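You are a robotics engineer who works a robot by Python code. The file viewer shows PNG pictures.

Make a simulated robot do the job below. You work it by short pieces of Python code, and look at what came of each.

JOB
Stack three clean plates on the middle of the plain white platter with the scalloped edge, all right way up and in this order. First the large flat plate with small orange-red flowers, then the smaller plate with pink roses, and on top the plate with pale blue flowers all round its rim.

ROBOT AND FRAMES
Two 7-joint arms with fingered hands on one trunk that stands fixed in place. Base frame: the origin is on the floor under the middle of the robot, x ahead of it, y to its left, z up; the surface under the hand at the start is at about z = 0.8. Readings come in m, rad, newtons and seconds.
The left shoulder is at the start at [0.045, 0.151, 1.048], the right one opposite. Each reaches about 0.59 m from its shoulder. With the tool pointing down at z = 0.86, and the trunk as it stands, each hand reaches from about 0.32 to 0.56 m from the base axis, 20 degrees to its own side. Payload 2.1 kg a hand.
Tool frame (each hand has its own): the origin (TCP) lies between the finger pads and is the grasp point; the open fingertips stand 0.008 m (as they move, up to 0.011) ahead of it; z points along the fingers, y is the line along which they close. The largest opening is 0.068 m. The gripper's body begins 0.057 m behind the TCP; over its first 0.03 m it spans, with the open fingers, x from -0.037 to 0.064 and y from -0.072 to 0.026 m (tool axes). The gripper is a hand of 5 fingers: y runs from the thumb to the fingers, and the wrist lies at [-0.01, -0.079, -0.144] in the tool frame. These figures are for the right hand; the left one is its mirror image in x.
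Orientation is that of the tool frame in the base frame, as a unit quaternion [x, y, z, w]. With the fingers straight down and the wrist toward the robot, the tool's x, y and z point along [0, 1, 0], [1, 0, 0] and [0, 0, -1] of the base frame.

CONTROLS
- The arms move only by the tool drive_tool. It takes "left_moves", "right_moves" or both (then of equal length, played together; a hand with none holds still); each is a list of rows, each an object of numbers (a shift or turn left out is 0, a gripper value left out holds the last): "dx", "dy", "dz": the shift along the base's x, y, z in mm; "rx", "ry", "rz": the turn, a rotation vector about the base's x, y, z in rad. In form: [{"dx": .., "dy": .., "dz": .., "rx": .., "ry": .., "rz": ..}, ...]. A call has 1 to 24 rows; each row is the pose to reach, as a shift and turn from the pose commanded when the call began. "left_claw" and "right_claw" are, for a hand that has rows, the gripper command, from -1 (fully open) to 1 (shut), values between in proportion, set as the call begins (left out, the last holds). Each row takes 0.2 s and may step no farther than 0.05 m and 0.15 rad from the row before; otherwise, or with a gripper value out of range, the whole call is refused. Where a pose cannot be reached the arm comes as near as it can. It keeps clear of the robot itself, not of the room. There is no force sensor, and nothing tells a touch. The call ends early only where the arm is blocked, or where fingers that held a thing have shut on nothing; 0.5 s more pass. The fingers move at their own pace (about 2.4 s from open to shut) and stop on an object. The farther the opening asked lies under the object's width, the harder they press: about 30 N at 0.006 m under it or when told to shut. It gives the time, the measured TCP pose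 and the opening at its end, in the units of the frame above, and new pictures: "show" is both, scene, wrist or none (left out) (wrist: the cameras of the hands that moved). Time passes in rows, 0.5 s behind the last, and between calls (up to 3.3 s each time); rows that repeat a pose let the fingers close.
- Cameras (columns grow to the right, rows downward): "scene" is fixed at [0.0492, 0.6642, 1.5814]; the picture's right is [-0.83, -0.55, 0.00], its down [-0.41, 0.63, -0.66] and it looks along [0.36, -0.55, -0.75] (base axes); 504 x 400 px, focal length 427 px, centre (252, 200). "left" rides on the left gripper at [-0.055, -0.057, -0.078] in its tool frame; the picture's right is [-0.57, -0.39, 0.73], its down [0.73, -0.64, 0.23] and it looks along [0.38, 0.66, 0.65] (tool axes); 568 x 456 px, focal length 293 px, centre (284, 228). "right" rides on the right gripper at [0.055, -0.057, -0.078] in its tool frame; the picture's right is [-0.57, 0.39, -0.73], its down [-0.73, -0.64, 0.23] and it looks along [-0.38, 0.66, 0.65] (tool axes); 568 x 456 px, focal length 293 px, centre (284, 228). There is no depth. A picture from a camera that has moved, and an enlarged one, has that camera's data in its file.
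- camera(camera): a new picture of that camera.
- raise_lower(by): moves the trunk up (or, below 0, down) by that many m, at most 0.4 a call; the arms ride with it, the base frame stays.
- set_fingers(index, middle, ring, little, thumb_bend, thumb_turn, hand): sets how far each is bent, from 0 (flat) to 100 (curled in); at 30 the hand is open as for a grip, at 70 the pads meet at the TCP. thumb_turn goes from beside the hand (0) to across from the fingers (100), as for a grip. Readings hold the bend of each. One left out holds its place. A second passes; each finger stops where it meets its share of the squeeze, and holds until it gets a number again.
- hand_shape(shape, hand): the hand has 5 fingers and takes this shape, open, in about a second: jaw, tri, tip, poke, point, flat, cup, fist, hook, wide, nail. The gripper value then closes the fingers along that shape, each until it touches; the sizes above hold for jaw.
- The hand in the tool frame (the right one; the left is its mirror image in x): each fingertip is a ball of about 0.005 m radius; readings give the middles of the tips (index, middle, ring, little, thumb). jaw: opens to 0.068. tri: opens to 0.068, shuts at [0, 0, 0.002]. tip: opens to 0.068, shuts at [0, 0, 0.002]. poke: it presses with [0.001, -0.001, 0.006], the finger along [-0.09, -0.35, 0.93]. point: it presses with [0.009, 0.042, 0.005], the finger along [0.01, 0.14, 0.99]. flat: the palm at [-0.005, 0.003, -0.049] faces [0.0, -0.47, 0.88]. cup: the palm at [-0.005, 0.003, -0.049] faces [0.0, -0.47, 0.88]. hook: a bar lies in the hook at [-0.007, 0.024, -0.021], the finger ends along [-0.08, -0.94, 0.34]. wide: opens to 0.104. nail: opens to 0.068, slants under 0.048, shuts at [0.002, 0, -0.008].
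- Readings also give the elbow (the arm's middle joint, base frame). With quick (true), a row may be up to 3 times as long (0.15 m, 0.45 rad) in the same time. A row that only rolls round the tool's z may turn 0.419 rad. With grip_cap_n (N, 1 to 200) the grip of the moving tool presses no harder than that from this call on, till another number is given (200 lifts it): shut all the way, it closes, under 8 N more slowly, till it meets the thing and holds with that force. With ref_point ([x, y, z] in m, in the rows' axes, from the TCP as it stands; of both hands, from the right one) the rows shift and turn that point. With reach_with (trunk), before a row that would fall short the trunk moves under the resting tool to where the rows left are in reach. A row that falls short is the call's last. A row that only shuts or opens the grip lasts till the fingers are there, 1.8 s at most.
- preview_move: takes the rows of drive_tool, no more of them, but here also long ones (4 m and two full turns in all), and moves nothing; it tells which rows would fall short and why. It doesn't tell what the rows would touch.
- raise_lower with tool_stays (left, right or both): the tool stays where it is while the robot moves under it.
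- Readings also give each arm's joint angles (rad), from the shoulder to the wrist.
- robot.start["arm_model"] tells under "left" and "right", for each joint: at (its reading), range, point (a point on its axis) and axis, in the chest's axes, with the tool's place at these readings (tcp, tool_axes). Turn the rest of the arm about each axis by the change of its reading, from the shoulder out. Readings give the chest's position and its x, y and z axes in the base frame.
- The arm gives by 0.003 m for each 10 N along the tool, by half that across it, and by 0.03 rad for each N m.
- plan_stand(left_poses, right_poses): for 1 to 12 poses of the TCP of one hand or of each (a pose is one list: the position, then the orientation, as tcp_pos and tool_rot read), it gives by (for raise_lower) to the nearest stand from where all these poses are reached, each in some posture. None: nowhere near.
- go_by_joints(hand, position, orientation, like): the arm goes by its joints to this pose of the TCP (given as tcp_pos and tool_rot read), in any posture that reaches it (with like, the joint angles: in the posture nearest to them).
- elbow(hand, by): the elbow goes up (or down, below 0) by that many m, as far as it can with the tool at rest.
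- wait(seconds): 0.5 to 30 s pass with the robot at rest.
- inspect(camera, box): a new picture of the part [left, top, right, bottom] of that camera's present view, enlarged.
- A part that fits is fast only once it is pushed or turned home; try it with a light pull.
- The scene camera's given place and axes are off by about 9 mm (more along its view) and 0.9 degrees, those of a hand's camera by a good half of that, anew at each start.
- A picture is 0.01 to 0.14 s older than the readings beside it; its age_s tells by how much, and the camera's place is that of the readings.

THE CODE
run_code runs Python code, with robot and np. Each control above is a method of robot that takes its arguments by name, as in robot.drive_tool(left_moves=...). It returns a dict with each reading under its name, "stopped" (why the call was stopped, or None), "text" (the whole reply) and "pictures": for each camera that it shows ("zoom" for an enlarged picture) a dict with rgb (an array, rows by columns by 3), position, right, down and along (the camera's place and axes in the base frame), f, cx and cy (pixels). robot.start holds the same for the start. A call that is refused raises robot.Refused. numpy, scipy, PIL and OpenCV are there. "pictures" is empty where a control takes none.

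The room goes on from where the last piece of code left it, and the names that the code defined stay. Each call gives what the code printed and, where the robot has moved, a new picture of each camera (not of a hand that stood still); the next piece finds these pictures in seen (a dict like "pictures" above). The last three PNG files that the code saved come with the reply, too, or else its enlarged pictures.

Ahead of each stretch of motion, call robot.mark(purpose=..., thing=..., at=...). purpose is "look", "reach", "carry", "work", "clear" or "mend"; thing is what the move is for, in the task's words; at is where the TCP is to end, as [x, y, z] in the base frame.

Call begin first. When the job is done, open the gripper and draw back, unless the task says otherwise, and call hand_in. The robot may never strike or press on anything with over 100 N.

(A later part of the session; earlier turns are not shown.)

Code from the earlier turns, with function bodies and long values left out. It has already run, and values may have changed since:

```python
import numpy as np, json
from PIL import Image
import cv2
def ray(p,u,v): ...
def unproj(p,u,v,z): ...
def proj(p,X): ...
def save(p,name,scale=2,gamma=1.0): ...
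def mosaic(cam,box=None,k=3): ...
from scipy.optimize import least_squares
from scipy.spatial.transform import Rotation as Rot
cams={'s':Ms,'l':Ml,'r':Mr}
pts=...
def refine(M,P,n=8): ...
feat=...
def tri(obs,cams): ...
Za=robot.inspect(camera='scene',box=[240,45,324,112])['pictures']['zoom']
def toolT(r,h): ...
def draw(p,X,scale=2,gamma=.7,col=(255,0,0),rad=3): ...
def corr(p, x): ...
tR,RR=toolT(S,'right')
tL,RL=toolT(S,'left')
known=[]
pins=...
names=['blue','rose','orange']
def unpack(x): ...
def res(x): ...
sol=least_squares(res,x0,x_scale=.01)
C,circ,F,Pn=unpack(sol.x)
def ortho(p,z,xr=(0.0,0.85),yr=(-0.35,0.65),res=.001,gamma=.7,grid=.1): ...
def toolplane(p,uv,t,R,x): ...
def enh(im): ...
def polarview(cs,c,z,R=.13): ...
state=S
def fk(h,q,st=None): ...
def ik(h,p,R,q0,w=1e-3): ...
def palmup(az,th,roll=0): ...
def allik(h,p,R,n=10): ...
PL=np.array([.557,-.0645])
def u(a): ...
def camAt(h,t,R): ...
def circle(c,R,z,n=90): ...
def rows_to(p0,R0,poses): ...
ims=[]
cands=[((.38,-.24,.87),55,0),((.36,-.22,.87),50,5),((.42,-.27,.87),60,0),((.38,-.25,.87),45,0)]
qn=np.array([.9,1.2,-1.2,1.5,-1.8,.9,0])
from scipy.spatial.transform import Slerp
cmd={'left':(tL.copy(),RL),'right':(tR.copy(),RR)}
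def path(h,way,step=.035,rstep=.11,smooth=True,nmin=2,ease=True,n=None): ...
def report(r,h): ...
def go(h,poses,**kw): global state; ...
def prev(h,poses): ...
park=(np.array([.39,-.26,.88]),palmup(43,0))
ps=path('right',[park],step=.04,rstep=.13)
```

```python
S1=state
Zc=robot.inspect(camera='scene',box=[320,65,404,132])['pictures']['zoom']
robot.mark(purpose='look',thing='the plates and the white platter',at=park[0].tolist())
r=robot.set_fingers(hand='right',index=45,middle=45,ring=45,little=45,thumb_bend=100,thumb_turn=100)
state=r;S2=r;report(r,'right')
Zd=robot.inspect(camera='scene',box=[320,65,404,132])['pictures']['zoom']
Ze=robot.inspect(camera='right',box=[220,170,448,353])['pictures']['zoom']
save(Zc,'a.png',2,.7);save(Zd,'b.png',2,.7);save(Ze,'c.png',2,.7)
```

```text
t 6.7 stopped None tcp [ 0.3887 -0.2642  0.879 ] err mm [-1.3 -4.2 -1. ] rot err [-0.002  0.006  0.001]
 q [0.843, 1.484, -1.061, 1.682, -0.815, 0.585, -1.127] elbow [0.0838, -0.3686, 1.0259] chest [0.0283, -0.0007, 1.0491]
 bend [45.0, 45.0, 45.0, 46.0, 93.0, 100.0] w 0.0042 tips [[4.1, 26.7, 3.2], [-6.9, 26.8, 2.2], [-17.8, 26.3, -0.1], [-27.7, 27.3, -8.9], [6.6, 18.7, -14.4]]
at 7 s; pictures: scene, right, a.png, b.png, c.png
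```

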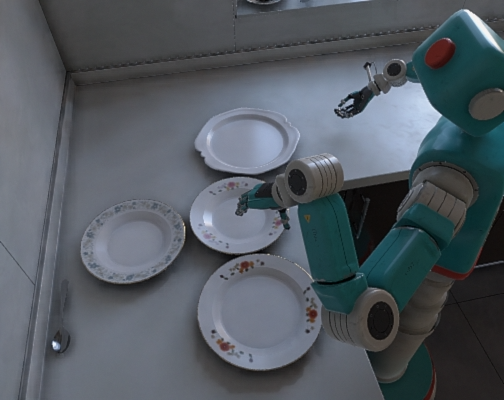

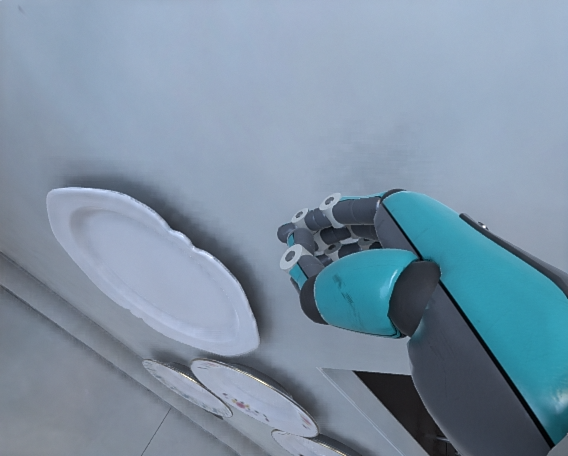

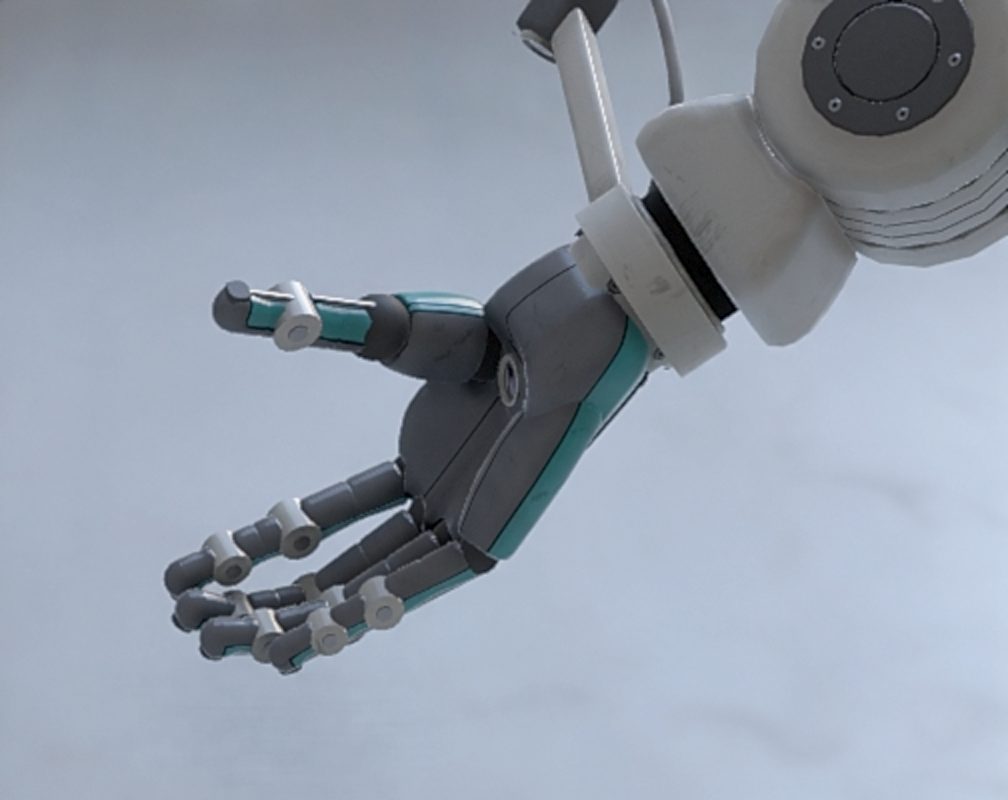

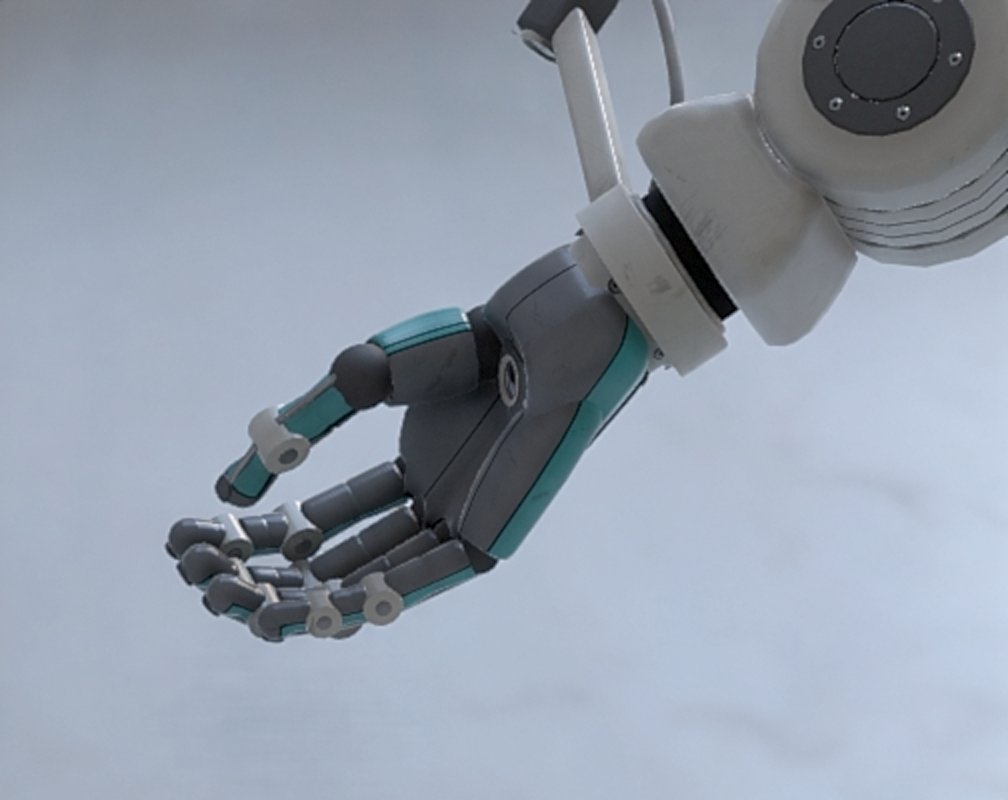

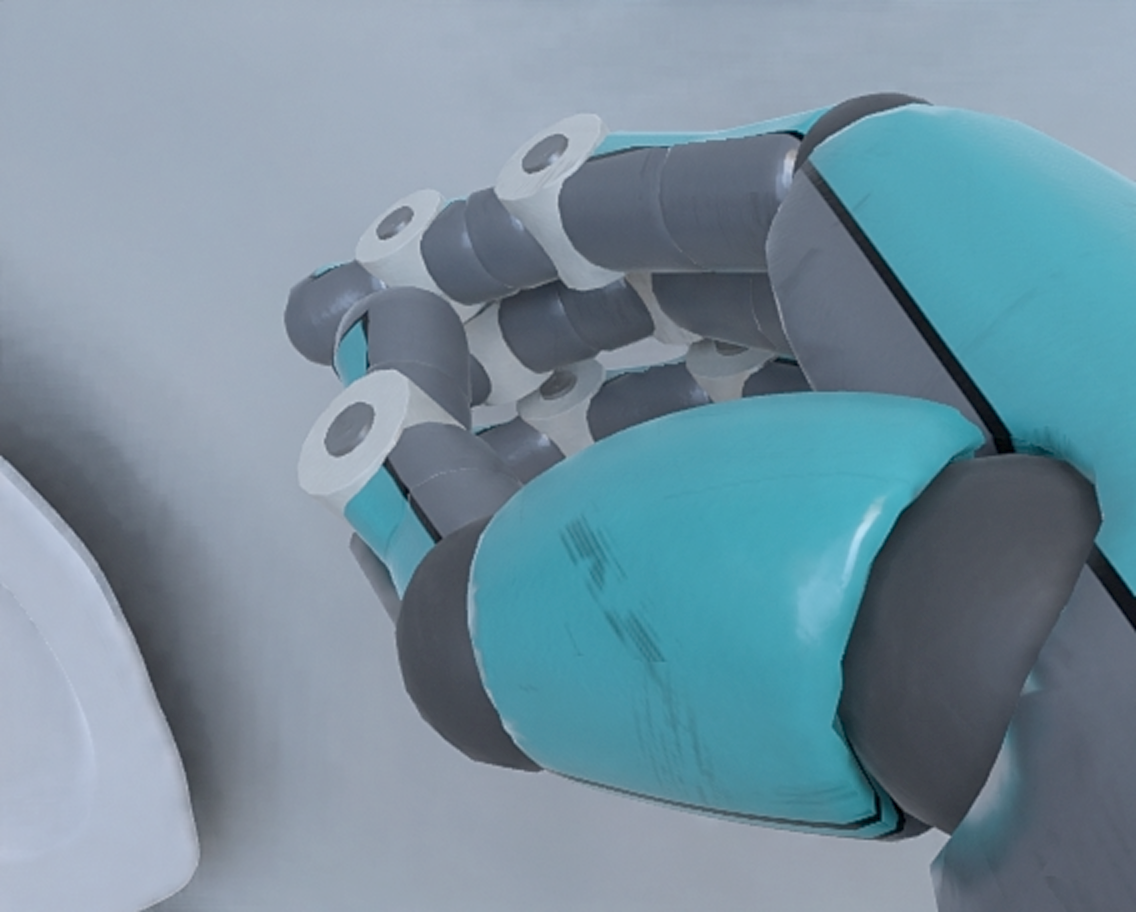

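```python
def upright(p,target,fov=30,size=(1100,700),gamma=.75):
    # virtual level camera looking at target from p's position
    a=np.array(target)-p['position'];a/=np.linalg.norm(a)
    rr=np.cross(a,[0,0,1]);rr/=np.linalg.norm(rr);d=np.cross(a,rr)
    q=dict(position=p['position'],along=a,right=rr,down=d,f=size[0]/2/np.tan(np.radians(fov/2)),cx=size[0]/2,cy=size[1]/2)
    U,V=np.meshgrid(np.arange(size[0])+.5,np.arange(size[1])+.5)
    D=a+((U-q['cx'])/q['f'])[...,None]*rr+((V-q['cy'])/q['f'])[...,None]*d
    uv=proj(p,p['position']+D.reshape(-1,3)).reshape(size[1],size[0],2).astype(np.float32)-.5
    im=cv2.remap(p['rgb'],uv[...,0],uv[...,1],cv2.INTER_CUBIC)
    q['rgb']=(255*(im/255.)**gamma).astype(np.uint8)
    return q
Mr2=mosaic('right',[130,340,440,456],5)
Mr3=mosaic('right',[30,170,290,370],4)
save(Mr2,'a.png',1,.7);save(Mr3,'b.png',1,.7)
p=corr(Mr2,C['r'])
U=upright(p,[.42,.2,.82],45,(1500,600))
Image.fromarray(draw(U,np.vstack([circle(c,c[3],c[2]) for c in circ.values()]+[[[.3504,0,.8]]]),1,1,rad=1)).save('c.png')
```

```text
at 7 s; pictures: a.png, b.png, c.png
```

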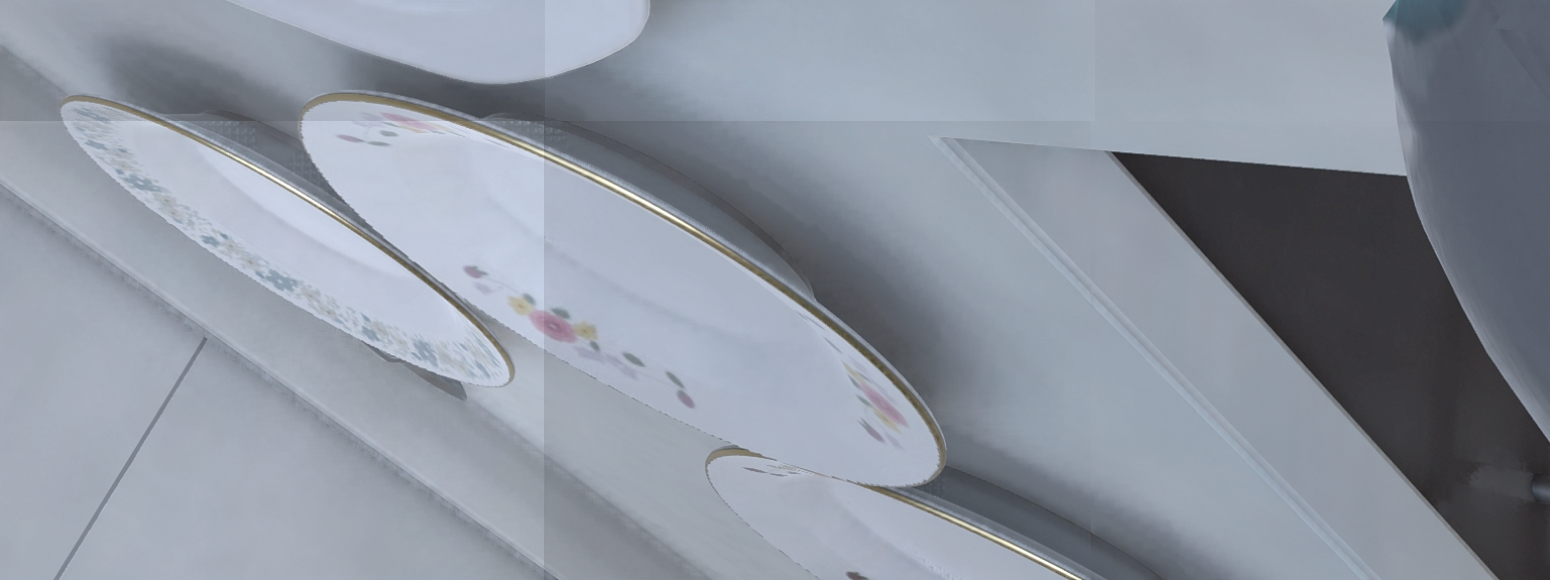

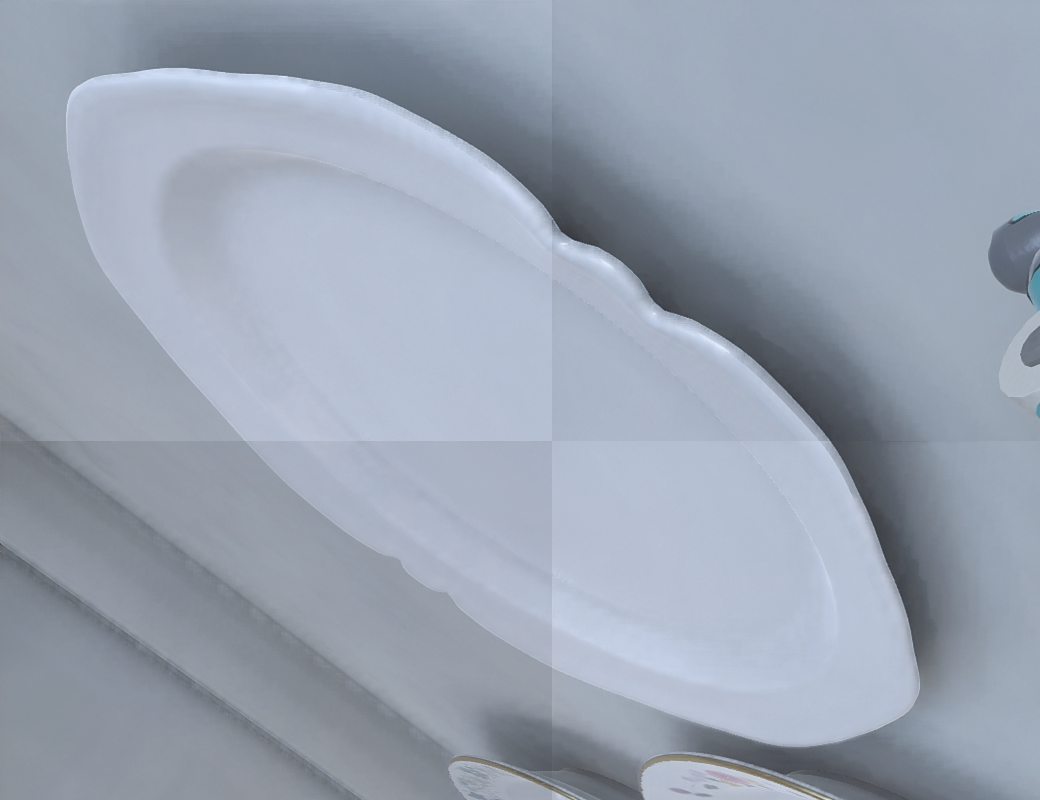

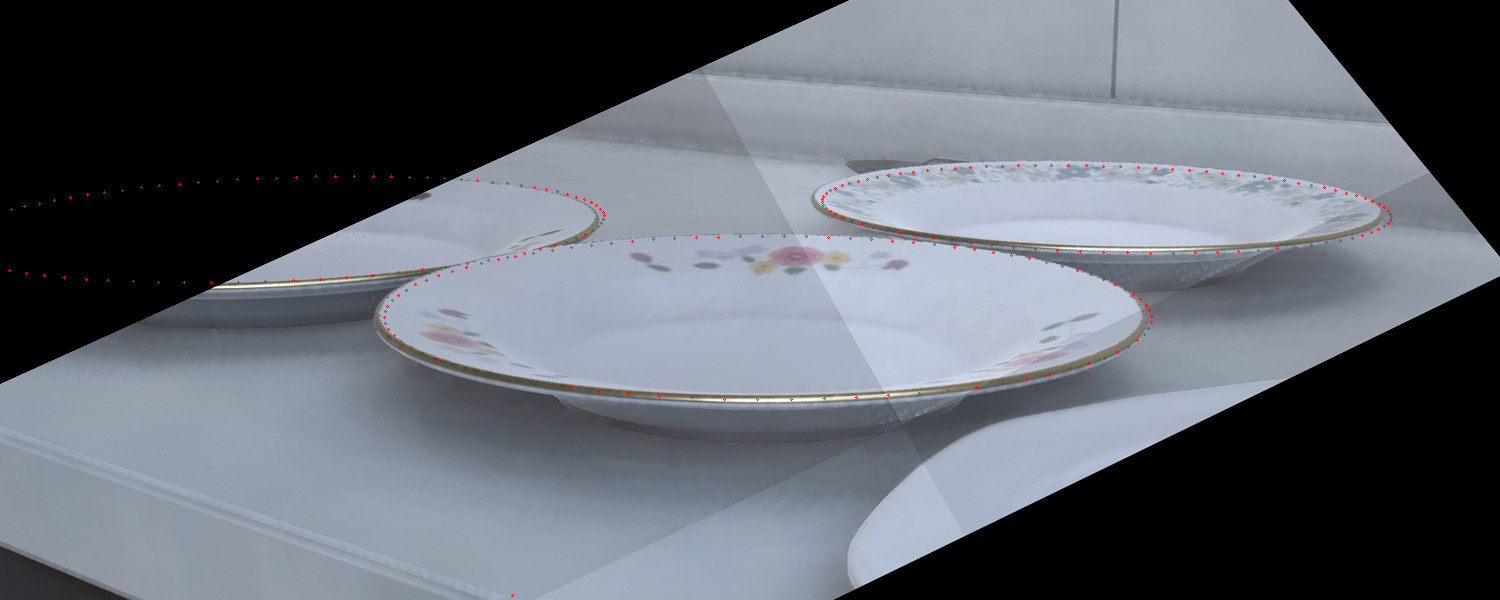

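```python
def U2M(P): return [tuple(proj(p,p['position']+ray(U,*uv))[0]) for uv in P]
cams.update({'r2':Mr2,'r3':Mr3})
pts[('rose','r2')]=U2M([(377,318),(400,345),(500,378),(640,396),(770,399),(900,395),(1040,376),(1130,342),(1148,315),(770,236),(600,242)])
pts[('blue','r2')]=U2M([(813,200),(860,227),(1000,245),(1100,249),(1250,246),(1350,232),(1387,216),(1100,162),(1250,172)])
pts[('orange','r2')]=U2M([(220,286),(330,281),(440,268),(560,245),(602,214),(470,181)])
feat['rose2']['r2']=(552,325);feat['rb3']['r2']=(686,398);feat['rb1']['r2']=(349,139);feat['rb4']['r2']=(872,430)
feat['n1']['r3']=(398,556);feat['n2']['r3']=(447,592)
feat['n3']={'s':(986,125),'r3':(558,240)};feat['n4']={'s':(1002,143),'r3':(659,317)}
feat['ncorner']={'r':(193,1163),'r2':(931,136)}
fkeys=list(feat)
t1,R1=toolT(S1,'right'); tp=t1+R1.apply(S1['right_fingertips'])
for i,uv in enumerate([(186,574),(195,611),(221,638),(289,651),(236,309)]): known.append(('s',Zc,tp[i],np.array(uv)/2,3))
def circ_res(cam,q,P):
    uv=proj(cam,circle(q,q[3],q[2],360)); P=np.array(P,float)
    i=np.argmin(((uv[None,:-1]-P[:,None])**2).sum(2),1)
    d=uv[i+1]-uv[i]; d/=np.linalg.norm(d,axis=1)[:,None]; e=P-uv[i]
    return d[:,0]*e[:,1]-d[:,1]*e[:,0]
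def unpack(x):
    return {'s':x[0:6],'l':x[6:12],'r':x[12:18]},{n:x[18+4*i:22+4*i] for i,n in enumerate(names)},{k:x[30+3*i:33+3*i] for i,k in enumerate(fkeys)},x[30+3*len(fkeys):-3].reshape(-1,3),x[-3:]
def getcc(C,e): return {c:corr(cams[c],C[c[0]]+(np.r_[0,0,0,e] if len(c)>1 else 0)) for c in cams}
def res(x):
    C,circ,F,Pn,e=unpack(x); r=list(e/.002)
    r+=list(C['s']/[.005,.005,.009,.009,.009,.009])
    for c in 'lr': r+=list(C[c]/[.003,.003,.006,.0055,.0055,.0055])
    cc=getcc(C,e)
    for (n,c),P in pts.items(): r+=list(circ_res(cc[c],circ[n],P)/2.)
    for k in fkeys:
        for c,uv in feat[k].items(): r+=list((proj(cc[c],F[k])[0]-uv)/(1.2 if k[0]!='n' else 2.5))
    for c,p_,X,uv,s in known: r+=list((proj(corr(p_,C[c]),X)[0]-uv)/s)
    for X,(a,b,uv) in zip(Pn,pins):
        XR=tR+RR.apply(X); XL=tL+RL.apply(X*[-1,1,1])
        r+=list((proj(corr(a[0],C['r']),XR)[0]-a[1])/4)+list((proj(corr(b[0],C['l']),XL)[0]-b[1])/4)+list((proj(corr(Za,C['s']),XR)[0]-np.array(uv)/2)/2)
    return np.array(r)
cc=getcc(C,np.zeros(3))
x0=np.r_[sol.x[:30],np.concatenate([tri(feat[k],cc) for k in fkeys]),Pn.ravel(),0,0,0]
sol=least_squares(res,x0,x_scale=.01,loss='soft_l1')
C,circ,F,Pn,eR=unpack(sol.x); cc=getcc(C,eR)
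print(sol.cost*2,len(sol.fun)-len(x0));print(C,eR);print(circ);print(F);print(Pn)
ims=[];UU={}
for n in names:
    UU[n]=upright(cc['r2'],circ[n][:3]-[0,0,.015],28 if n=='rose' else 21,(1400,400),.5); ims.append(enh(UU[n]['rgb']))
Image.fromarray(np.vstack(ims)).save('a.png')
Image.fromarray(np.hstack([cv2.resize(enh(Z['rgb'][190:350,70:260]),None,fx=4,fy=4,interpolation=cv2.INTER_CUBIC) for Z in (Zc,Zd)])).save('b.png')
```

```text
83.26928339150886 188
{'s': array([ 0.0022,  0.0032, -0.0109, -0.0053, -0.0112,  0.0093]), 'l': array([-0.0008,  0.0058,  0.0041,  0.0005,  0.0027,  0.001 ]), 'r': array([ 0.001 , -0.001 , -0.0094, -0.0054, -0.0016, -0.0151])} [ 0.0016 -0.0026  0.0037]
{'blue': array([0.5779, 0.3552, 0.8257, 0.1138]), 'rose': array([0.4225, 0.1693, 0.8258, 0.114 ]), 'orange': array([0.2545, 0.3408, 0.8241, 0.1216])}
{'rose1': array([0.4905, 0.1039, 0.8222]), 'rose2': array([0.4454, 0.261 , 0.8218]), 'rb1': array([0.518 , 0.1516, 0.8229]), 'rb2': array([0.46  , 0.0835, 0.821 ]), 'rb3': array([0.3904, 0.261 , 0.8225]), 'rb4': array([0.3298, 0.1799, 0.8215]), 'or1': array([0.3339, 0.2767, 0.8201]), 'or2': array([0.2662, 0.4432, 0.8197]), 'ob1': array([0.358 , 0.326 , 0.8212]), 'ob2': array([0.3055, 0.2532, 0.8187]), 'n1': array([0.6272, 0.0485, 0.82  ]), 'n2': array([0.6073, 0.059 , 0.8203]), 'n3': array([ 0.5022, -0.1838,  0.8203]), 'n4': array([ 0.4803, -0.1711,  0.82  ]), 'ncorner': array([ 0.3501, -0.0005,  0.7996])}
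[[ 0.0073 -0.035  -0.0128]
 [ 0.0096  0.0345 -0.0076]
 [ 0.0109  0.0289 -0.0233]]
at 7 s; pictures: a.png, b.png
```

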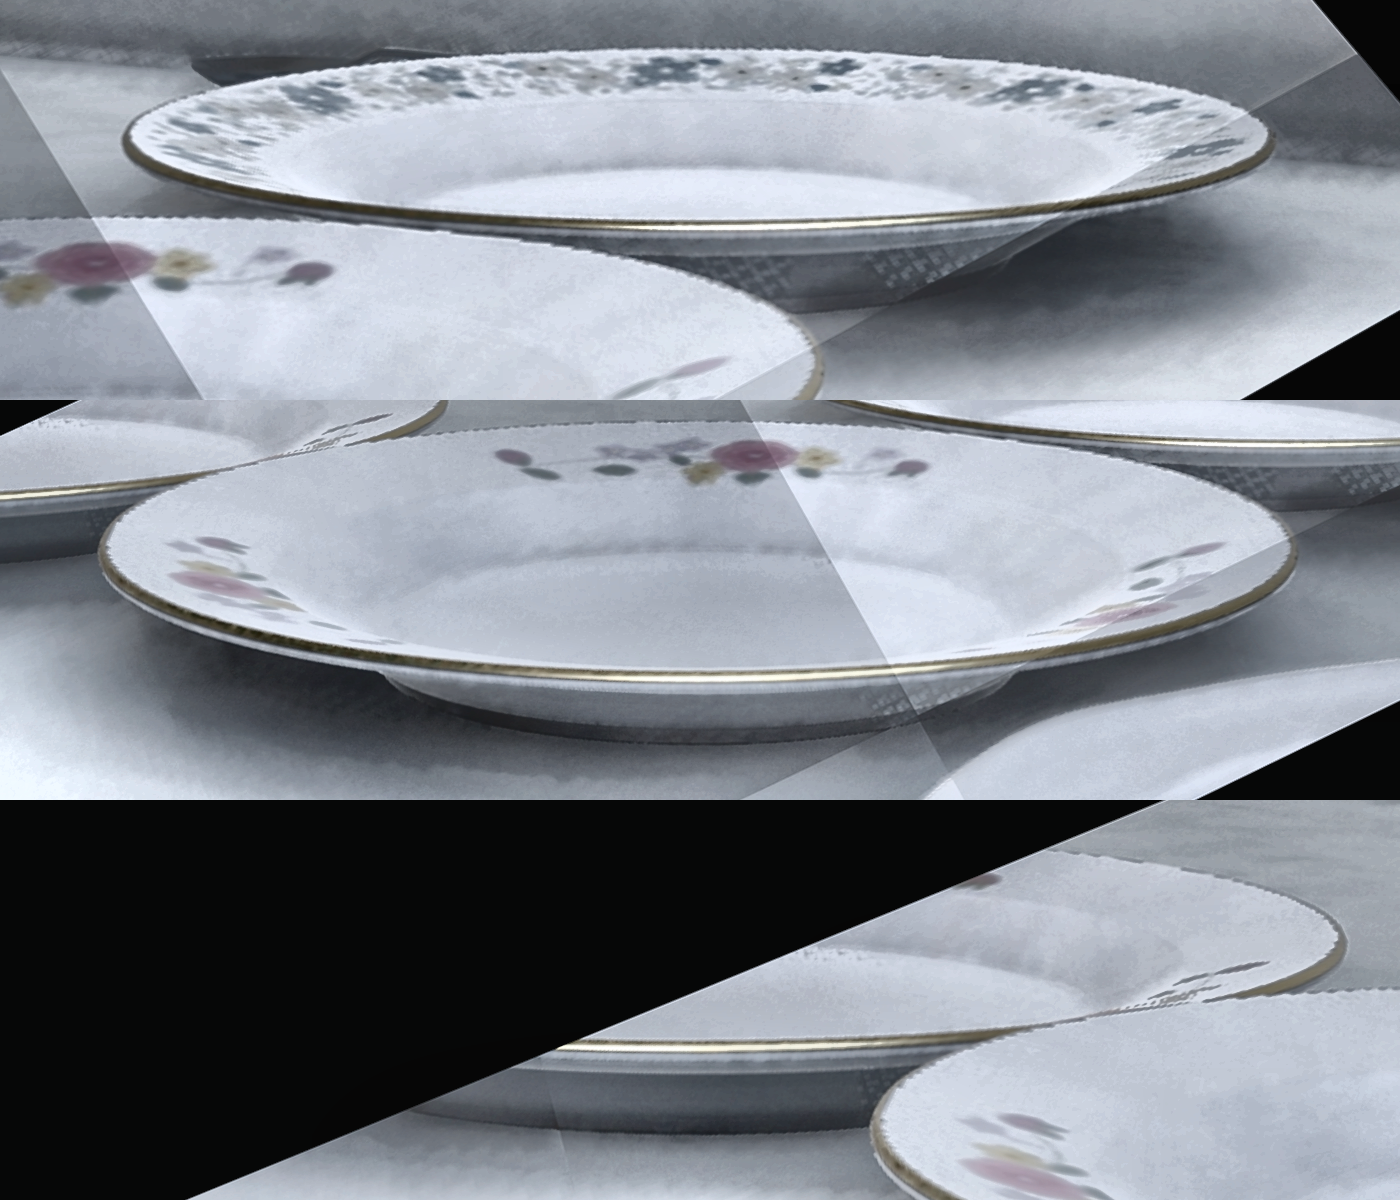

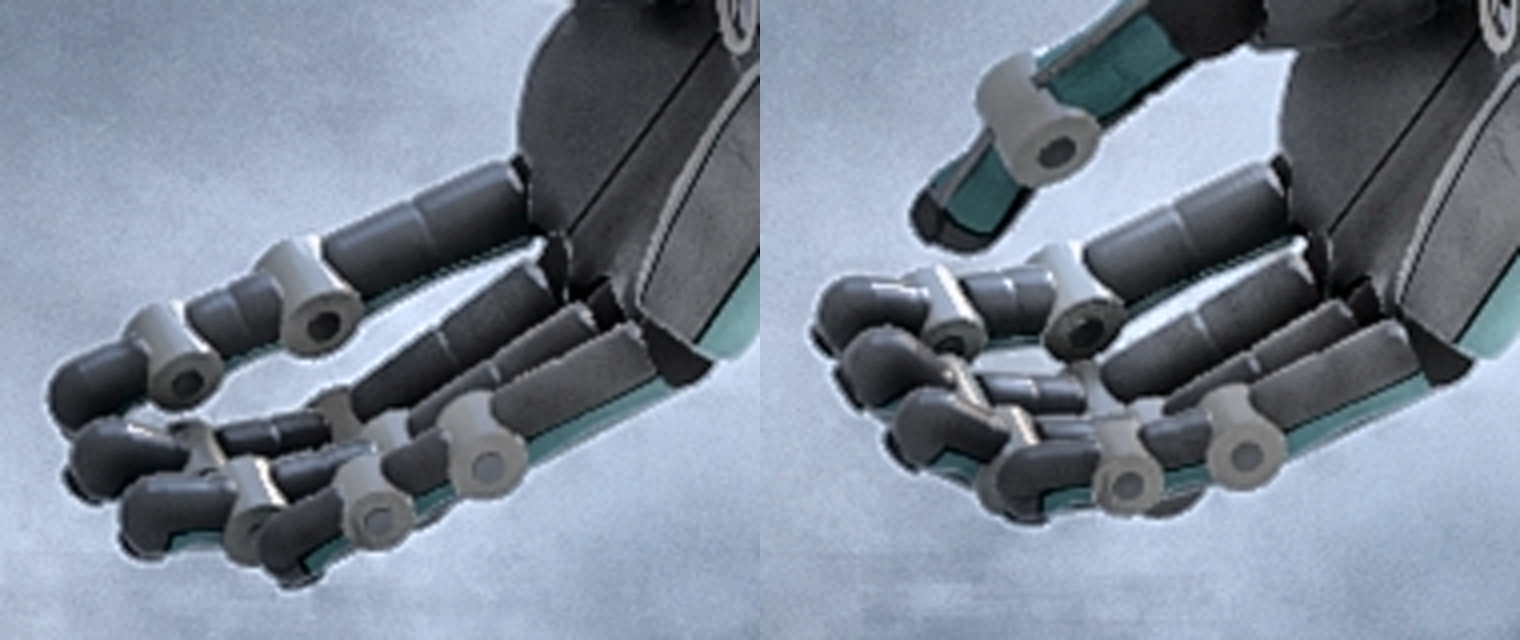

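```python
for n,uv in [('rose',(700,744-400)),('rose',(500,727-400)),('orange',(700,1134-800)),('orange',(500,1124-800)),('blue',(830,312))]:
    X=unproj(UU[n],*uv,.7998); print(n,'foot',np.hypot(*(X[:2]-circ[n][:2])))
def rz(p,uv,c,R,far=False):
    d=ray(p,*uv);o=p['position'];e=o[:2]-c[:2]
    t=np.roots([d[:2]@d[:2],2*e@d[:2],e@e-R*R]).real;return (o+d*(t.max() if far else t.min()))[2]
print('rose edge',[rz(UU['rose'],(700,v-400),circ['rose'],.114) for v in(670,682,694)],'floor',rz(UU['rose'],(700,555-400),circ['rose'],.062,True),'inner',rz(UU['rose'],(700,482-400),circ['rose'],.0815,True))
print('orange edge',[rz(UU['orange'],(700,v-800),circ['orange'],.1216) for v in(1040,1053,1065)],'floor',rz(UU['orange'],(830,948-800),circ['orange'],.077,True),'inner',rz(UU['orange'],(950,901-800),circ['orange'],.0935,True))
print('blue edge',[rz(UU['blue'],(700,v),circ['blue'],.114) for v in(220,231,242)],'floor',rz(UU['blue'],(700,167),circ['blue'],.062,True),'inner',rz(UU['blue'],(700,99),circ['blue'],.0815,True))
t2,R2=toolT(S2,'right')
Zcc=corr(Zc,C['s']);Zdc=corr(Zd,C['s']);Zec=corr(Ze,C['r'])
f=lambda u_,v_:((u_%760)/4+70,v_/4+190)
print('30:')
for n,uv,x in [('idx tip',(92,388),.0044),('idx DIP',(188,385),-.001),('idx PIP',(323,327),0.),('idx MCP',(525,195),.006),('mid tip',(112,460),-.0076),('mid DIP',(200,460),-.007),('mid PIP',(335,430),-.007),('mid MCP',(545,280),-.006),('ring tip',(162,515),-.018),('ring DIP',(258,505),-.018),('ring PIP',(400,465),-.018),('lit tip',(298,542),-.028),('lit DIP',(377,520),-.033),('lit PIP',(486,467),-.033),('lit MCP',(660,355),-.028)]:
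    print(n,(toolplane(Zcc,f(*uv),t1,R1,x)*1000).round(1))
print('45:')
for n,uv,x in [('idx tip',(858,316),.0041),('idx DIP',(950,347),-.001),('idx PIP',(1088,330),0.),('mid tip',(884,365),-.007),('mid DIP',(962,402),-.007),('mid PIP',(1092,408),-.007),('ring tip',(932,428),-.018),('ring DIP',(1010,460),-.018),('ring PIP',(1155,460),-.018),('lit tip',(1038,480),-.028),('lit DIP',(1127,485),-.033),('lit PIP',(1245,457),-.033),('thumb tip',(957,207),.0066),('thumb IP',(1057,152),-.001)]:
    print(n,(toolplane(Zdc,f(*uv),t2,R2,x)*1000).round(1))
for n,uv,x in [('idx DIP',(394,221),.0096),('idx PIP',(545,153),.0109),('thumb IP',(349,428),.011),('thumb tip',(400,352),.0066),('ring DIP',(557,384),-.013)]:
    print(n,(toolplane(Zec,np.array(uv)/2,t2,R2,x)*1000).round(1))
# platter circles
def fitcirc(obs,x0):
    s=least_squares(lambda q:np.concatenate([circ_res(c,q,P) for c,P in obs]),x0,x_scale=.01);return s.x,np.sqrt((s.fun**2).mean())
print('platter inner',fitcirc([(cc['r3'],[(159,210),(230,147),(400,190),(600,295),(760,460),(836,610),(770,692)]),(cc['r'],[(447,830),(640,597),(836,850),(640,1066),(500,995),(780,690)]),(cc['s'],[(830,95),(995,195),(666,210),(820,314),(940,120),(950,273)])],[.557,-.0645,.812,.113]))
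print('platter floor',fitcirc([(cc['r3'],[(228,240),(450,515),(600,595)]),(cc['r'],[(470,830),(640,637),(812,850),(640,1033)]),(cc['s'],[(830,118),(974,205),(688,215),(820,305)])],[.557,-.0645,.804,.096]))
print((F['n1']+F['n2']+F['n3']+F['n4'])/4)
print(tri({'s':(848,338),'r':(377,820),'r3':(915,700)},cc),tri({'s':(812,71),'r':(873,835),'r3':(70,95)},cc))
```

```text
rose foot 0.06217031200730951
rose foot 0.06274978026825694
orange foot 0.07704740313086193
orange foot 0.07729797070555684
blue foot 0.06428200395804658
rose edge [np.float64(0.8271782830981871), np.float64(0.8252428337029167), np.float64(0.8233033520426497)] floor 0.8059518588883456 inner 0.8183321741545443
orange edge [np.float64(0.8250079080539133), np.float64(0.822891710193549), np.float64(0.8209359092901954)] floor 0.8070305572367402 inner 0.816261019019439
blue edge [np.float64(0.826945034966549), np.float64(0.8250337928751161), np.float64(0.8231206196614698)] floor 0.8072378506066551 inner 0.8193555892324682
30:
idx tip [ 4.4 38.3  1.6]
idx DIP [-1.  35.2 -8. ]
idx PIP [  0.  30. -24.]
idx MCP [  6.   19.1 -48.8]
mid tip [-7.6 39.6  2.7]
mid DIP [-7.  41.7 -8.5]
mid PIP [ -7.   39.7 -24.6]
mid MCP [ -6.   22.3 -47.7]
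ring tip [-18.   40.1  -0.3]
ring DIP [-18.   40.4 -11.9]
ring PIP [-18.   37.1 -28.5]
lit tip [-28.   38.3 -13.2]
lit DIP [-33.   32.3 -20.2]
lit PIP [-33.   26.6 -32.3]
lit MCP [-28.   17.5 -53.2]
45:
idx tip [ 4.1 27.9  2.2]
idx DIP [-1.  30.  -7.6]
idx PIP [  0.   30.8 -24.8]
mid tip [-7.  26.6  2.7]
mid DIP [-7.  33.5 -7.7]
mid PIP [ -7.   36.7 -23.9]
ring tip [-18.   27.8   0.1]
ring DIP [-18.   33.9 -10.1]
ring PIP [-18.   36.6 -28. ]
lit tip [-28.   29.1  -9.6]
lit DIP [-33.   27.3 -18.3]
lit PIP [-33.   25.4 -32.1]
thumb tip [ 6.6 15.8 -8.9]
thumb IP [ -1.    3.8 -16.7]
idx DIP [ 9.6 30.1 -7.5]
idx PIP [ 10.9  30.8 -24.1]
thumb IP [ 11.    0.2 -18.7]
thumb tip [  6.6  14.3 -13.5]
ring DIP [-13.   31.9 -10.7]
platter inner (array([ 0.5542, -0.0617,  0.8164,  0.1121]), np.float64(3.910963235379326))
platter floor (array([ 0.5551, -0.0635,  0.8071,  0.0981]), np.float64(2.4866531883171072))
[ 0.5542 -0.0619  0.8202]
[0.4558 0.0382 0.8025] [ 0.6406 -0.1679  0.8233]
at 7 s; pictures: none, as the robot has not moved
```

```python
r=robot.inspect(camera='scene',box=[320,65,404,132]);print({k:v for k,v in r.items() if k!='pictures'})
Zd2=r['pictures']['zoom']
Ze2=robot.inspect(camera='right',box=[220,170,448,353])['pictures']['zoom']
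Image.fromarray(np.hstack([cv2.resize(enh(Z['rgb'][140:350,70:260]),None,fx=4,fy=4,interpolation=cv2.INTER_CUBIC) for Z in (Zd,Zd2)])).save('b.png')
save(Ze2,'c.png',2,.7)
```

```text
{'stopped': None, 'text': '5.97 times; it has an f, cx and cy of its own', '5.97 times; it has an f, cx and cy of its own': ''}
at 7 s; pictures: b.png, c.png
```

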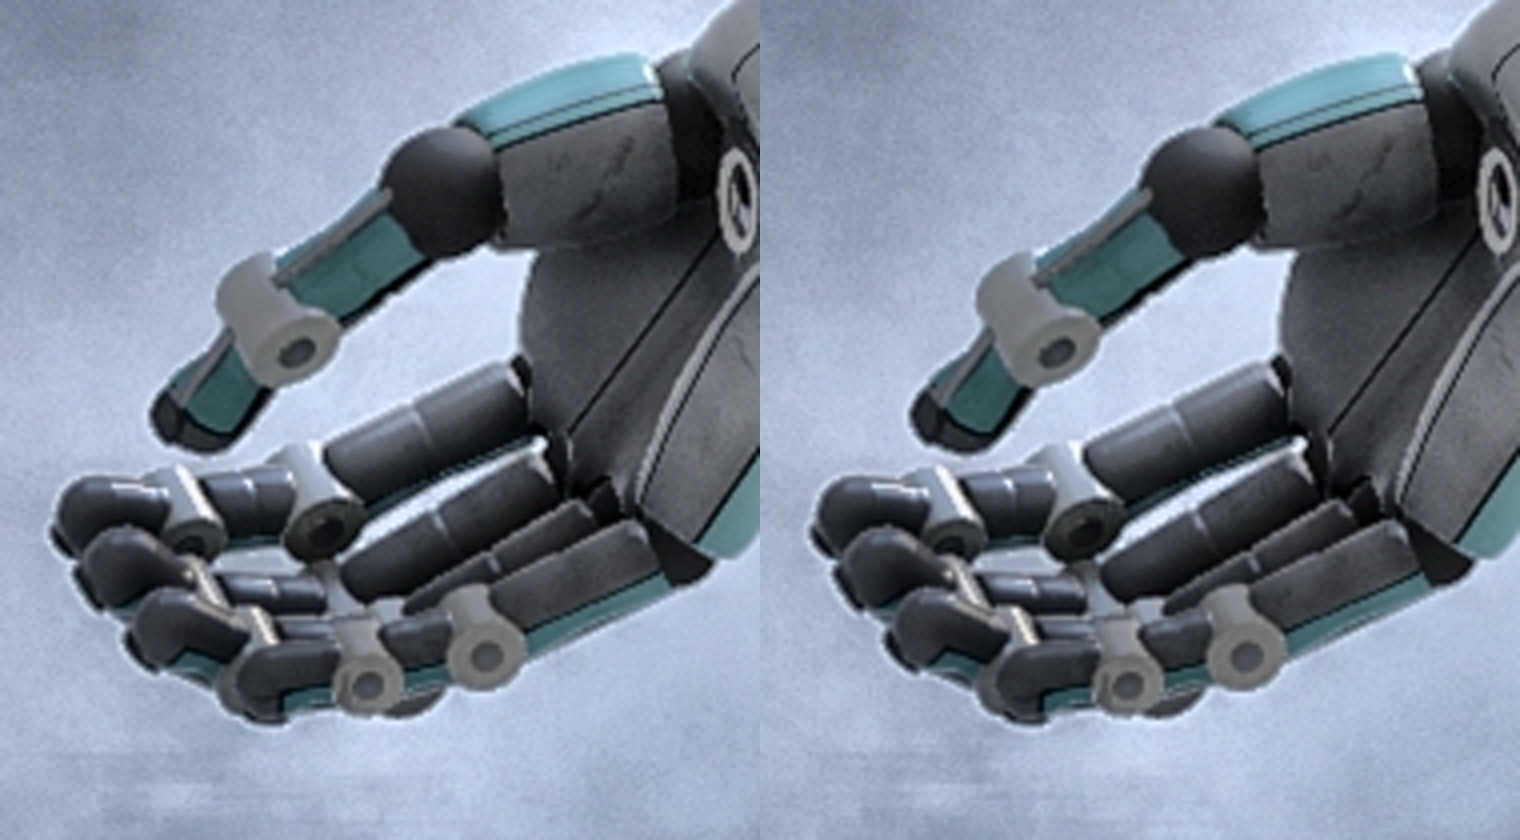

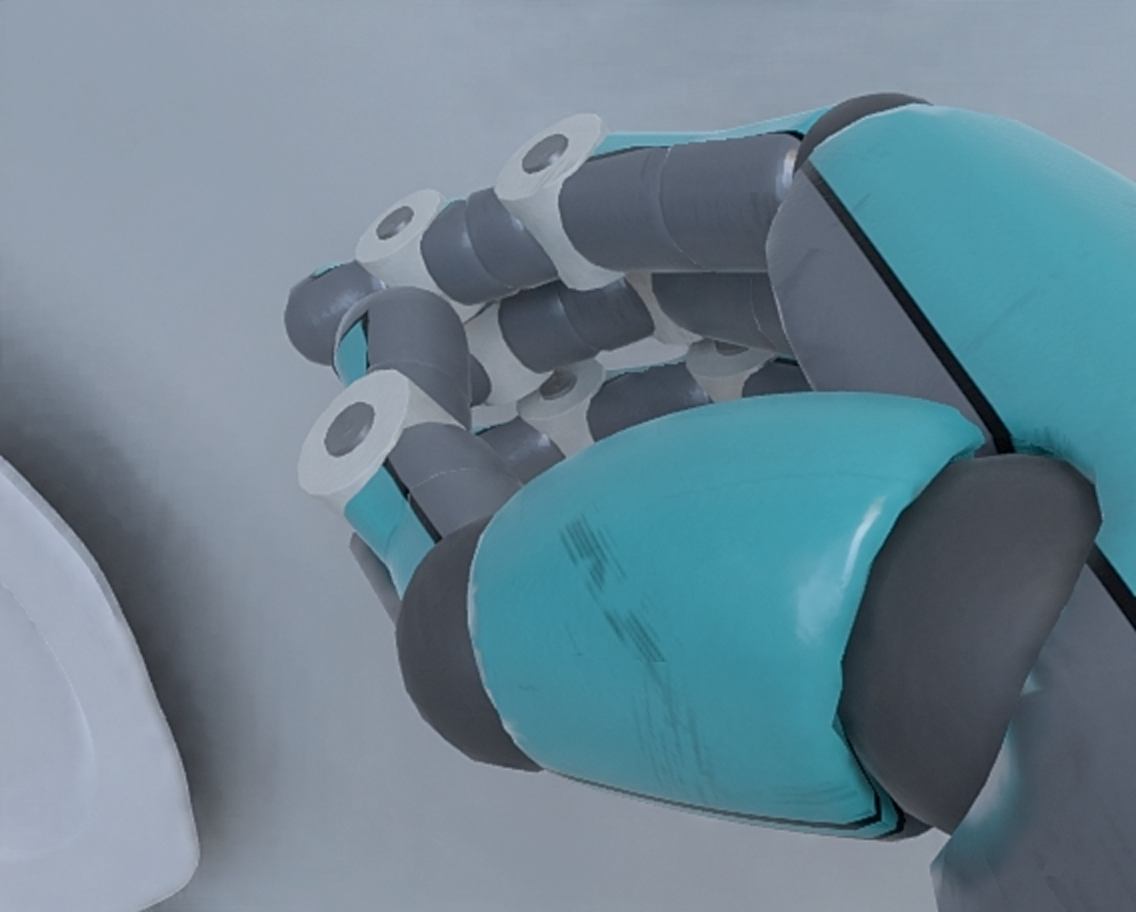

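```python
PL=np.array([.5543,-.062]); ZT=.7998
H30=np.array([[(6,20,-50),(5.5,29.3,-23.7),(4.5,34.7,-7.8),(4.4,38,1.9)],[(-6,22,-49),(-7,41,-26),(-7,42,-8.3),(-7,39.3,3)],[(-17,21,-51),(-18,36.5,-28.4),(-18,39.5,-11.7),(-18,39,0)],[(-28,17,-53),(-28,26,-32.5),(-28,32,-21.3),(-28.2,37.4,-12.6)]],float)
H45=np.array([[(6,20,-50),(5.5,30.7,-24.3),(4.5,29.5,-7.5),(4.1,26.7,3.)],[(-6,22,-49),(-7,37.5,-24),(-7,33.3,-7.2),(-7,26.5,2.6)],[(-17,21,-51),(-18,36,-28),(-18,32.5,-10.4),(-18,26.3,0)],[(-28,17,-53),(-28,25,-32),(-28,26.5,-18.8),(-28,27.5,-9)]],float)
MIR=np.array([-1,1,1])
def handpts(b):
    s=(np.array(b,float)-30)/15; return (H30+s[:,None,None]*(H45-H30))*MIR/1000
def dense(J,n=8):
    return np.vstack([J[i]+(J[i+1]-J[i])*np.linspace(0,1,n)[:,None] for i in range(len(J)-1)])
_tb=[70,87,93];_tp=np.array([(0,-5,2),(4.8,14,-9.3),(6.6,18.7,-14.4)])
def thumb(b): return np.array([np.polyval(np.polyfit(_tb,_tp[:,i],2),b) for i in range(3)])*MIR/1000
prof={'orange':np.array([(0,.0),(.077,0),(.078,.003),(.0945,.013),(.1218,.021),(.1218,.025),(.0935,.017),(.077,.007),(0,.007)]),
'rose':np.array([(0,0),(.062,0),(.063,.003),(.0825,.0147),(.1142,.023),(.1142,.027),(.0815,.0187),(.062,.007),(0,.007)]),
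'platter':np.array([(0,0),(.098,0),(.14,.017),(.14,.021),(.134,.0215),(.112,.0165),(.098,.0073),(0,.0073)])}
prof['blue']=prof['rose']
def sdf(n,X):
    P=prof[n];X=np.atleast_2d(X);q=np.c_[np.hypot(X[:,0],X[:,1]),X[:,2]]
    A=P[:-1];B=P[1:];d=B-A
    t=np.clip(((q[:,None]-A)*d).sum(2)/(d*d).sum(1),0,1)
    D=np.linalg.norm(q[:,None]-A-t[...,None]*d,axis=2).min(1)
    cr=((A[:,0]>q[:,None,0])!=(B[:,0]>q[:,None,0]))&(q[:,None,1]<A[:,1]+(q[:,None,0]-A[:,0])*d[:,1]/np.where(d[:,0]==0,1e-9,d[:,0]))
    return np.where(cr.sum(1)%2==1,-D,D)
# plate frame: centre at origin, base z=0, the grip at -x.  pose given by the middle tip
def gpose(n,b,yaw,th,roll,depth,h):
    R=palmup(yaw,th,roll); m=handpts(b)[1,3]
    return np.array([-(prof[n][4,0]-depth),0,h])-R.apply(m),R
def evalg(n,b,t,R,verbose=True):
    J=handpts(b); out={}
    W=[t+R.apply(dense(j)) for j in J]
    out['table']=np.array([w[:,2].min()-.0052 for w in W])
    out['plate']=np.array([sdf(n,w).min()-.005 for w in W])
    out['tipgap']=np.array([sdf(n,w[-1])[0]-.005 for w in W])
    out['tipdepth']=np.array([prof[n][4,0]-np.hypot(*w[-1,:2]) for w in W])
    bs=np.arange(70,100.1,.25);T=t+R.apply([thumb(x) for x in bs]);g=sdf(n,T)-.0053
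    i=np.argmax(g<0) if (g<0).any() else -1
    out['thumb_b']=bs[i]/1000;out['thumbdepth']=prof[n][4,0]-np.hypot(*T[i,:2])-.0014
    e=-T[i,:2]/np.linalg.norm(T[i,:2]);v=np.array([-e[1],e[0]])
    out['u']=np.array([(w[-1,:2]-T[i,:2])@e+.0027 for w in W]);out['v']=np.array([(w[-1,:2]-T[i,:2])@v for w in W])
    if verbose: print({k:(np.array(x)*1000).round(1).tolist() for k,x in out.items()})
    return out
for b,th0 in [([35,35,35,35],5),([36,38,38,38],8),([38,40,40,40],12)]:
  print(b)
  for th,roll,dep,h in [(th0+4,0,.026,.0078),(th0+8,0,.027,.007),(th0+8,-3,.027,.007),(th0,0,.027,.009),(th0,3,.027,.009)]:
    print(' ',th,roll,dep,h,end=' ');evalg('orange',b,*gpose('orange',b,20,th,roll,dep,h))
```

```text
[35, 35, 35, 35]
  9 0 0.026 0.0078 {'table': [3.5, 0.3, 2.7, 5.8], 'plate': [-0.5, 0.1, -0.7, -5.1], 'tipgap': [0.9, 0.1, -0.7, -0.2], 'tipdepth': [21.2, 26.0, 26.5, 17.2], 'thumb_b': 91.0, 'thumbdepth': 8.1, 'u': [14.4, 19.4, 21.4, 15.3], 'v': [3.4, -6.8, -17.9, -31.7]}
  13 0 0.027 0.007 {'table': [2.7, 0.3, 2.7, 5.9], 'plate': [-2.1, 0.3, -0.8, -6.8], 'tipgap': [1.3, 0.3, -0.8, -0.7], 'tipdepth': [22.2, 27.0, 27.5, 18.4], 'thumb_b': 92.0, 'thumbdepth': 9.3, 'u': [14.2, 19.2, 21.3, 15.4], 'v': [3.0, -7.1, -18.3, -32.0]}
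  13 -3 0.027 0.007 {'table': [2.1, 0.3, 3.3, 7.0], 'plate': [-1.4, 0.3, -1.3, -6.8], 'tipgap': [1.9, 0.3, -1.3, -1.8], 'tipdepth': [22.1, 27.0, 27.6, 18.6], 'thumb_b': 91.0, 'thumbdepth': 9.9, 'u': [13.5, 18.8, 21.0, 15.4], 'v': [2.2, -7.9, -19.0, -32.7]}
  5 0 0.027 0.009 {'table': [4.6, 0.7, 2.9, 6.0], 'plate': [-0.5, -1.4, -2.1, -4.4], 'tipgap': [-0.5, -1.4, -2.1, -0.6], 'tipdepth': [22.1, 27.0, 27.4, 18.0], 'thumb_b': 91.2, 'thumbdepth': 7.6, 'u': [15.9, 20.9, 22.7, 16.5], 'v': [3.9, -6.3, -17.5, -31.3]}
  5 3 0.027 0.009 {'table': [5.2, 0.7, 2.3, 4.9], 'plate': [-1.1, -1.4, -1.6, -3.4], 'tipgap': [-1.1, -1.4, -1.6, 0.5], 'tipdepth': [22.2, 27.0, 27.4, 17.9], 'thumb_b': 92.2, 'thumbdepth': 7.0, 'u': [16.5, 21.4, 23.1, 16.7], 'v': [4.6, -5.5, -16.7, -30.6]}
[36, 38, 38, 38]
  12 0 0.026 0.0078 {'table': [1.7, 0.0, 2.2, 5.7], 'plate': [0.6, 0.1, -0.9, -5.0], 'tipgap': [2.6, 0.1, -0.9, -0.4], 'tipdepth': [21.0, 26.0, 26.6, 18.0], 'thumb_b': 89.0, 'thumbdepth': 10.7, 'u': [11.6, 16.9, 18.9, 13.6], 'v': [2.8, -7.2, -18.3, -31.8]}
  16 0 0.027 0.007 {'table': [1.0, -0.0, 2.4, 5.9], 'plate': [-0.8, 0.3, -0.9, -6.9], 'tipgap': [3.1, 0.3, -0.9, -0.9], 'tipdepth': [21.9, 27.0, 27.6, 19.2], 'thumb_b': 89.8, 'thumbdepth': 12.2, 'u': [11.1, 16.4, 18.6, 13.5], 'v': [2.4, -7.6, -18.7, -32.1]}
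  16 -3 0.027 0.007 {'table': [0.4, 0.0, 3.0, 6.9], 'plate': [-0.3, 0.3, -1.5, -6.9], 'tipgap': [3.7, 0.3, -1.5, -2.0], 'tipdepth': [21.8, 27.0, 27.8, 19.5], 'thumb_b': 88.8, 'thumbdepth': 12.7, 'u': [10.4, 16.0, 18.4, 13.5], 'v': [1.4, -8.4, -19.3, -32.7]}
  8 0 0.027 0.009 {'table': [2.9, 0.4, 2.5, 6.0], 'plate': [1.0, -1.4, -2.2, -4.1], 'tipgap': [1.2, -1.4, -2.2, -0.9], 'tipdepth': [22.1, 27.0, 27.5, 18.8], 'thumb_b': 89.5, 'thumbdepth': 10.0, 'u': [13.4, 18.5, 20.5, 15.0], 'v': [3.4, -6.7, -17.8, -31.4]}
  8 3 0.027 0.009 {'table': [3.5, 0.4, 1.9, 4.9], 'plate': [0.3, -1.4, -1.7, -3.0], 'tipgap': [0.6, -1.4, -1.7, 0.2], 'tipdepth': [22.1, 27.0, 27.4, 18.7], 'thumb_b': 90.2, 'thumbdepth': 9.7, 'u': [13.8, 18.8, 20.6, 14.9], 'v': [4.2, -6.0, -17.2, -30.7]}
[38, 40, 40, 40]
  16 0 0.026 0.0078 {'table': [1.5, 0.2, 2.4, 6.1], 'plate': [0.6, 0.1, -1.1, -5.8], 'tipgap': [2.8, 0.1, -1.1, -1.0], 'tipdepth': [21.1, 26.0, 26.7, 18.7], 'thumb_b': 88.2, 'thumbdepth': 12.4, 'u': [10.0, 15.2, 17.5, 12.7], 'v': [2.3, -7.7, -18.7, -32.0]}
  20 0 0.027 0.007 {'table': [0.8, 0.2, 2.6, 6.2], 'plate': [-1.1, 0.3, -1.1, -6.7], 'tipgap': [3.3, 0.3, -1.1, -1.4], 'tipdepth': [22.0, 27.0, 27.8, 19.9], 'thumb_b': 88.8, 'thumbdepth': 14.0, 'u': [9.3, 14.6, 17.0, 12.4], 'v': [1.9, -8.1, -19.1, -32.3]}
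  20 -3 0.027 0.007 {'table': [0.2, 0.2, 3.2, 7.2], 'plate': [-0.6, 0.3, -1.7, -6.7], 'tipgap': [3.8, 0.3, -1.7, -2.5], 'tipdepth': [21.9, 27.0, 27.9, 20.3], 'thumb_b': 87.8, 'thumbdepth': 14.6, 'u': [8.6, 14.1, 16.8, 12.5], 'v': [0.9, -8.8, -19.7, -32.9]}
  12 0 0.027 0.009 {'table': [2.7, 0.6, 2.6, 6.5], 'plate': [1.0, -1.4, -2.4, -5.0], 'tipgap': [1.4, -1.4, -2.4, -1.5], 'tipdepth': [22.1, 27.0, 27.6, 19.4], 'thumb_b': 88.8, 'thumbdepth': 11.7, 'u': [11.8, 16.9, 19.0, 14.0], 'v': [2.9, -7.1, -18.2, -31.5]}
  12 3 0.027 0.009 {'table': [3.2, 0.6, 2.1, 5.4], 'plate': [0.3, -1.4, -1.9, -3.9], 'tipgap': [0.8, -1.4, -1.9, -0.4], 'tipdepth': [22.2, 27.0, 27.5, 19.2], 'thumb_b': 89.8, 'thumbdepth': 11.1, 'u': [12.5, 17.4, 19.4, 14.1], 'v': [3.7, -6.4, -17.6, -30.9]}
at 7 s; pictures: none, as the robot has not moved
```

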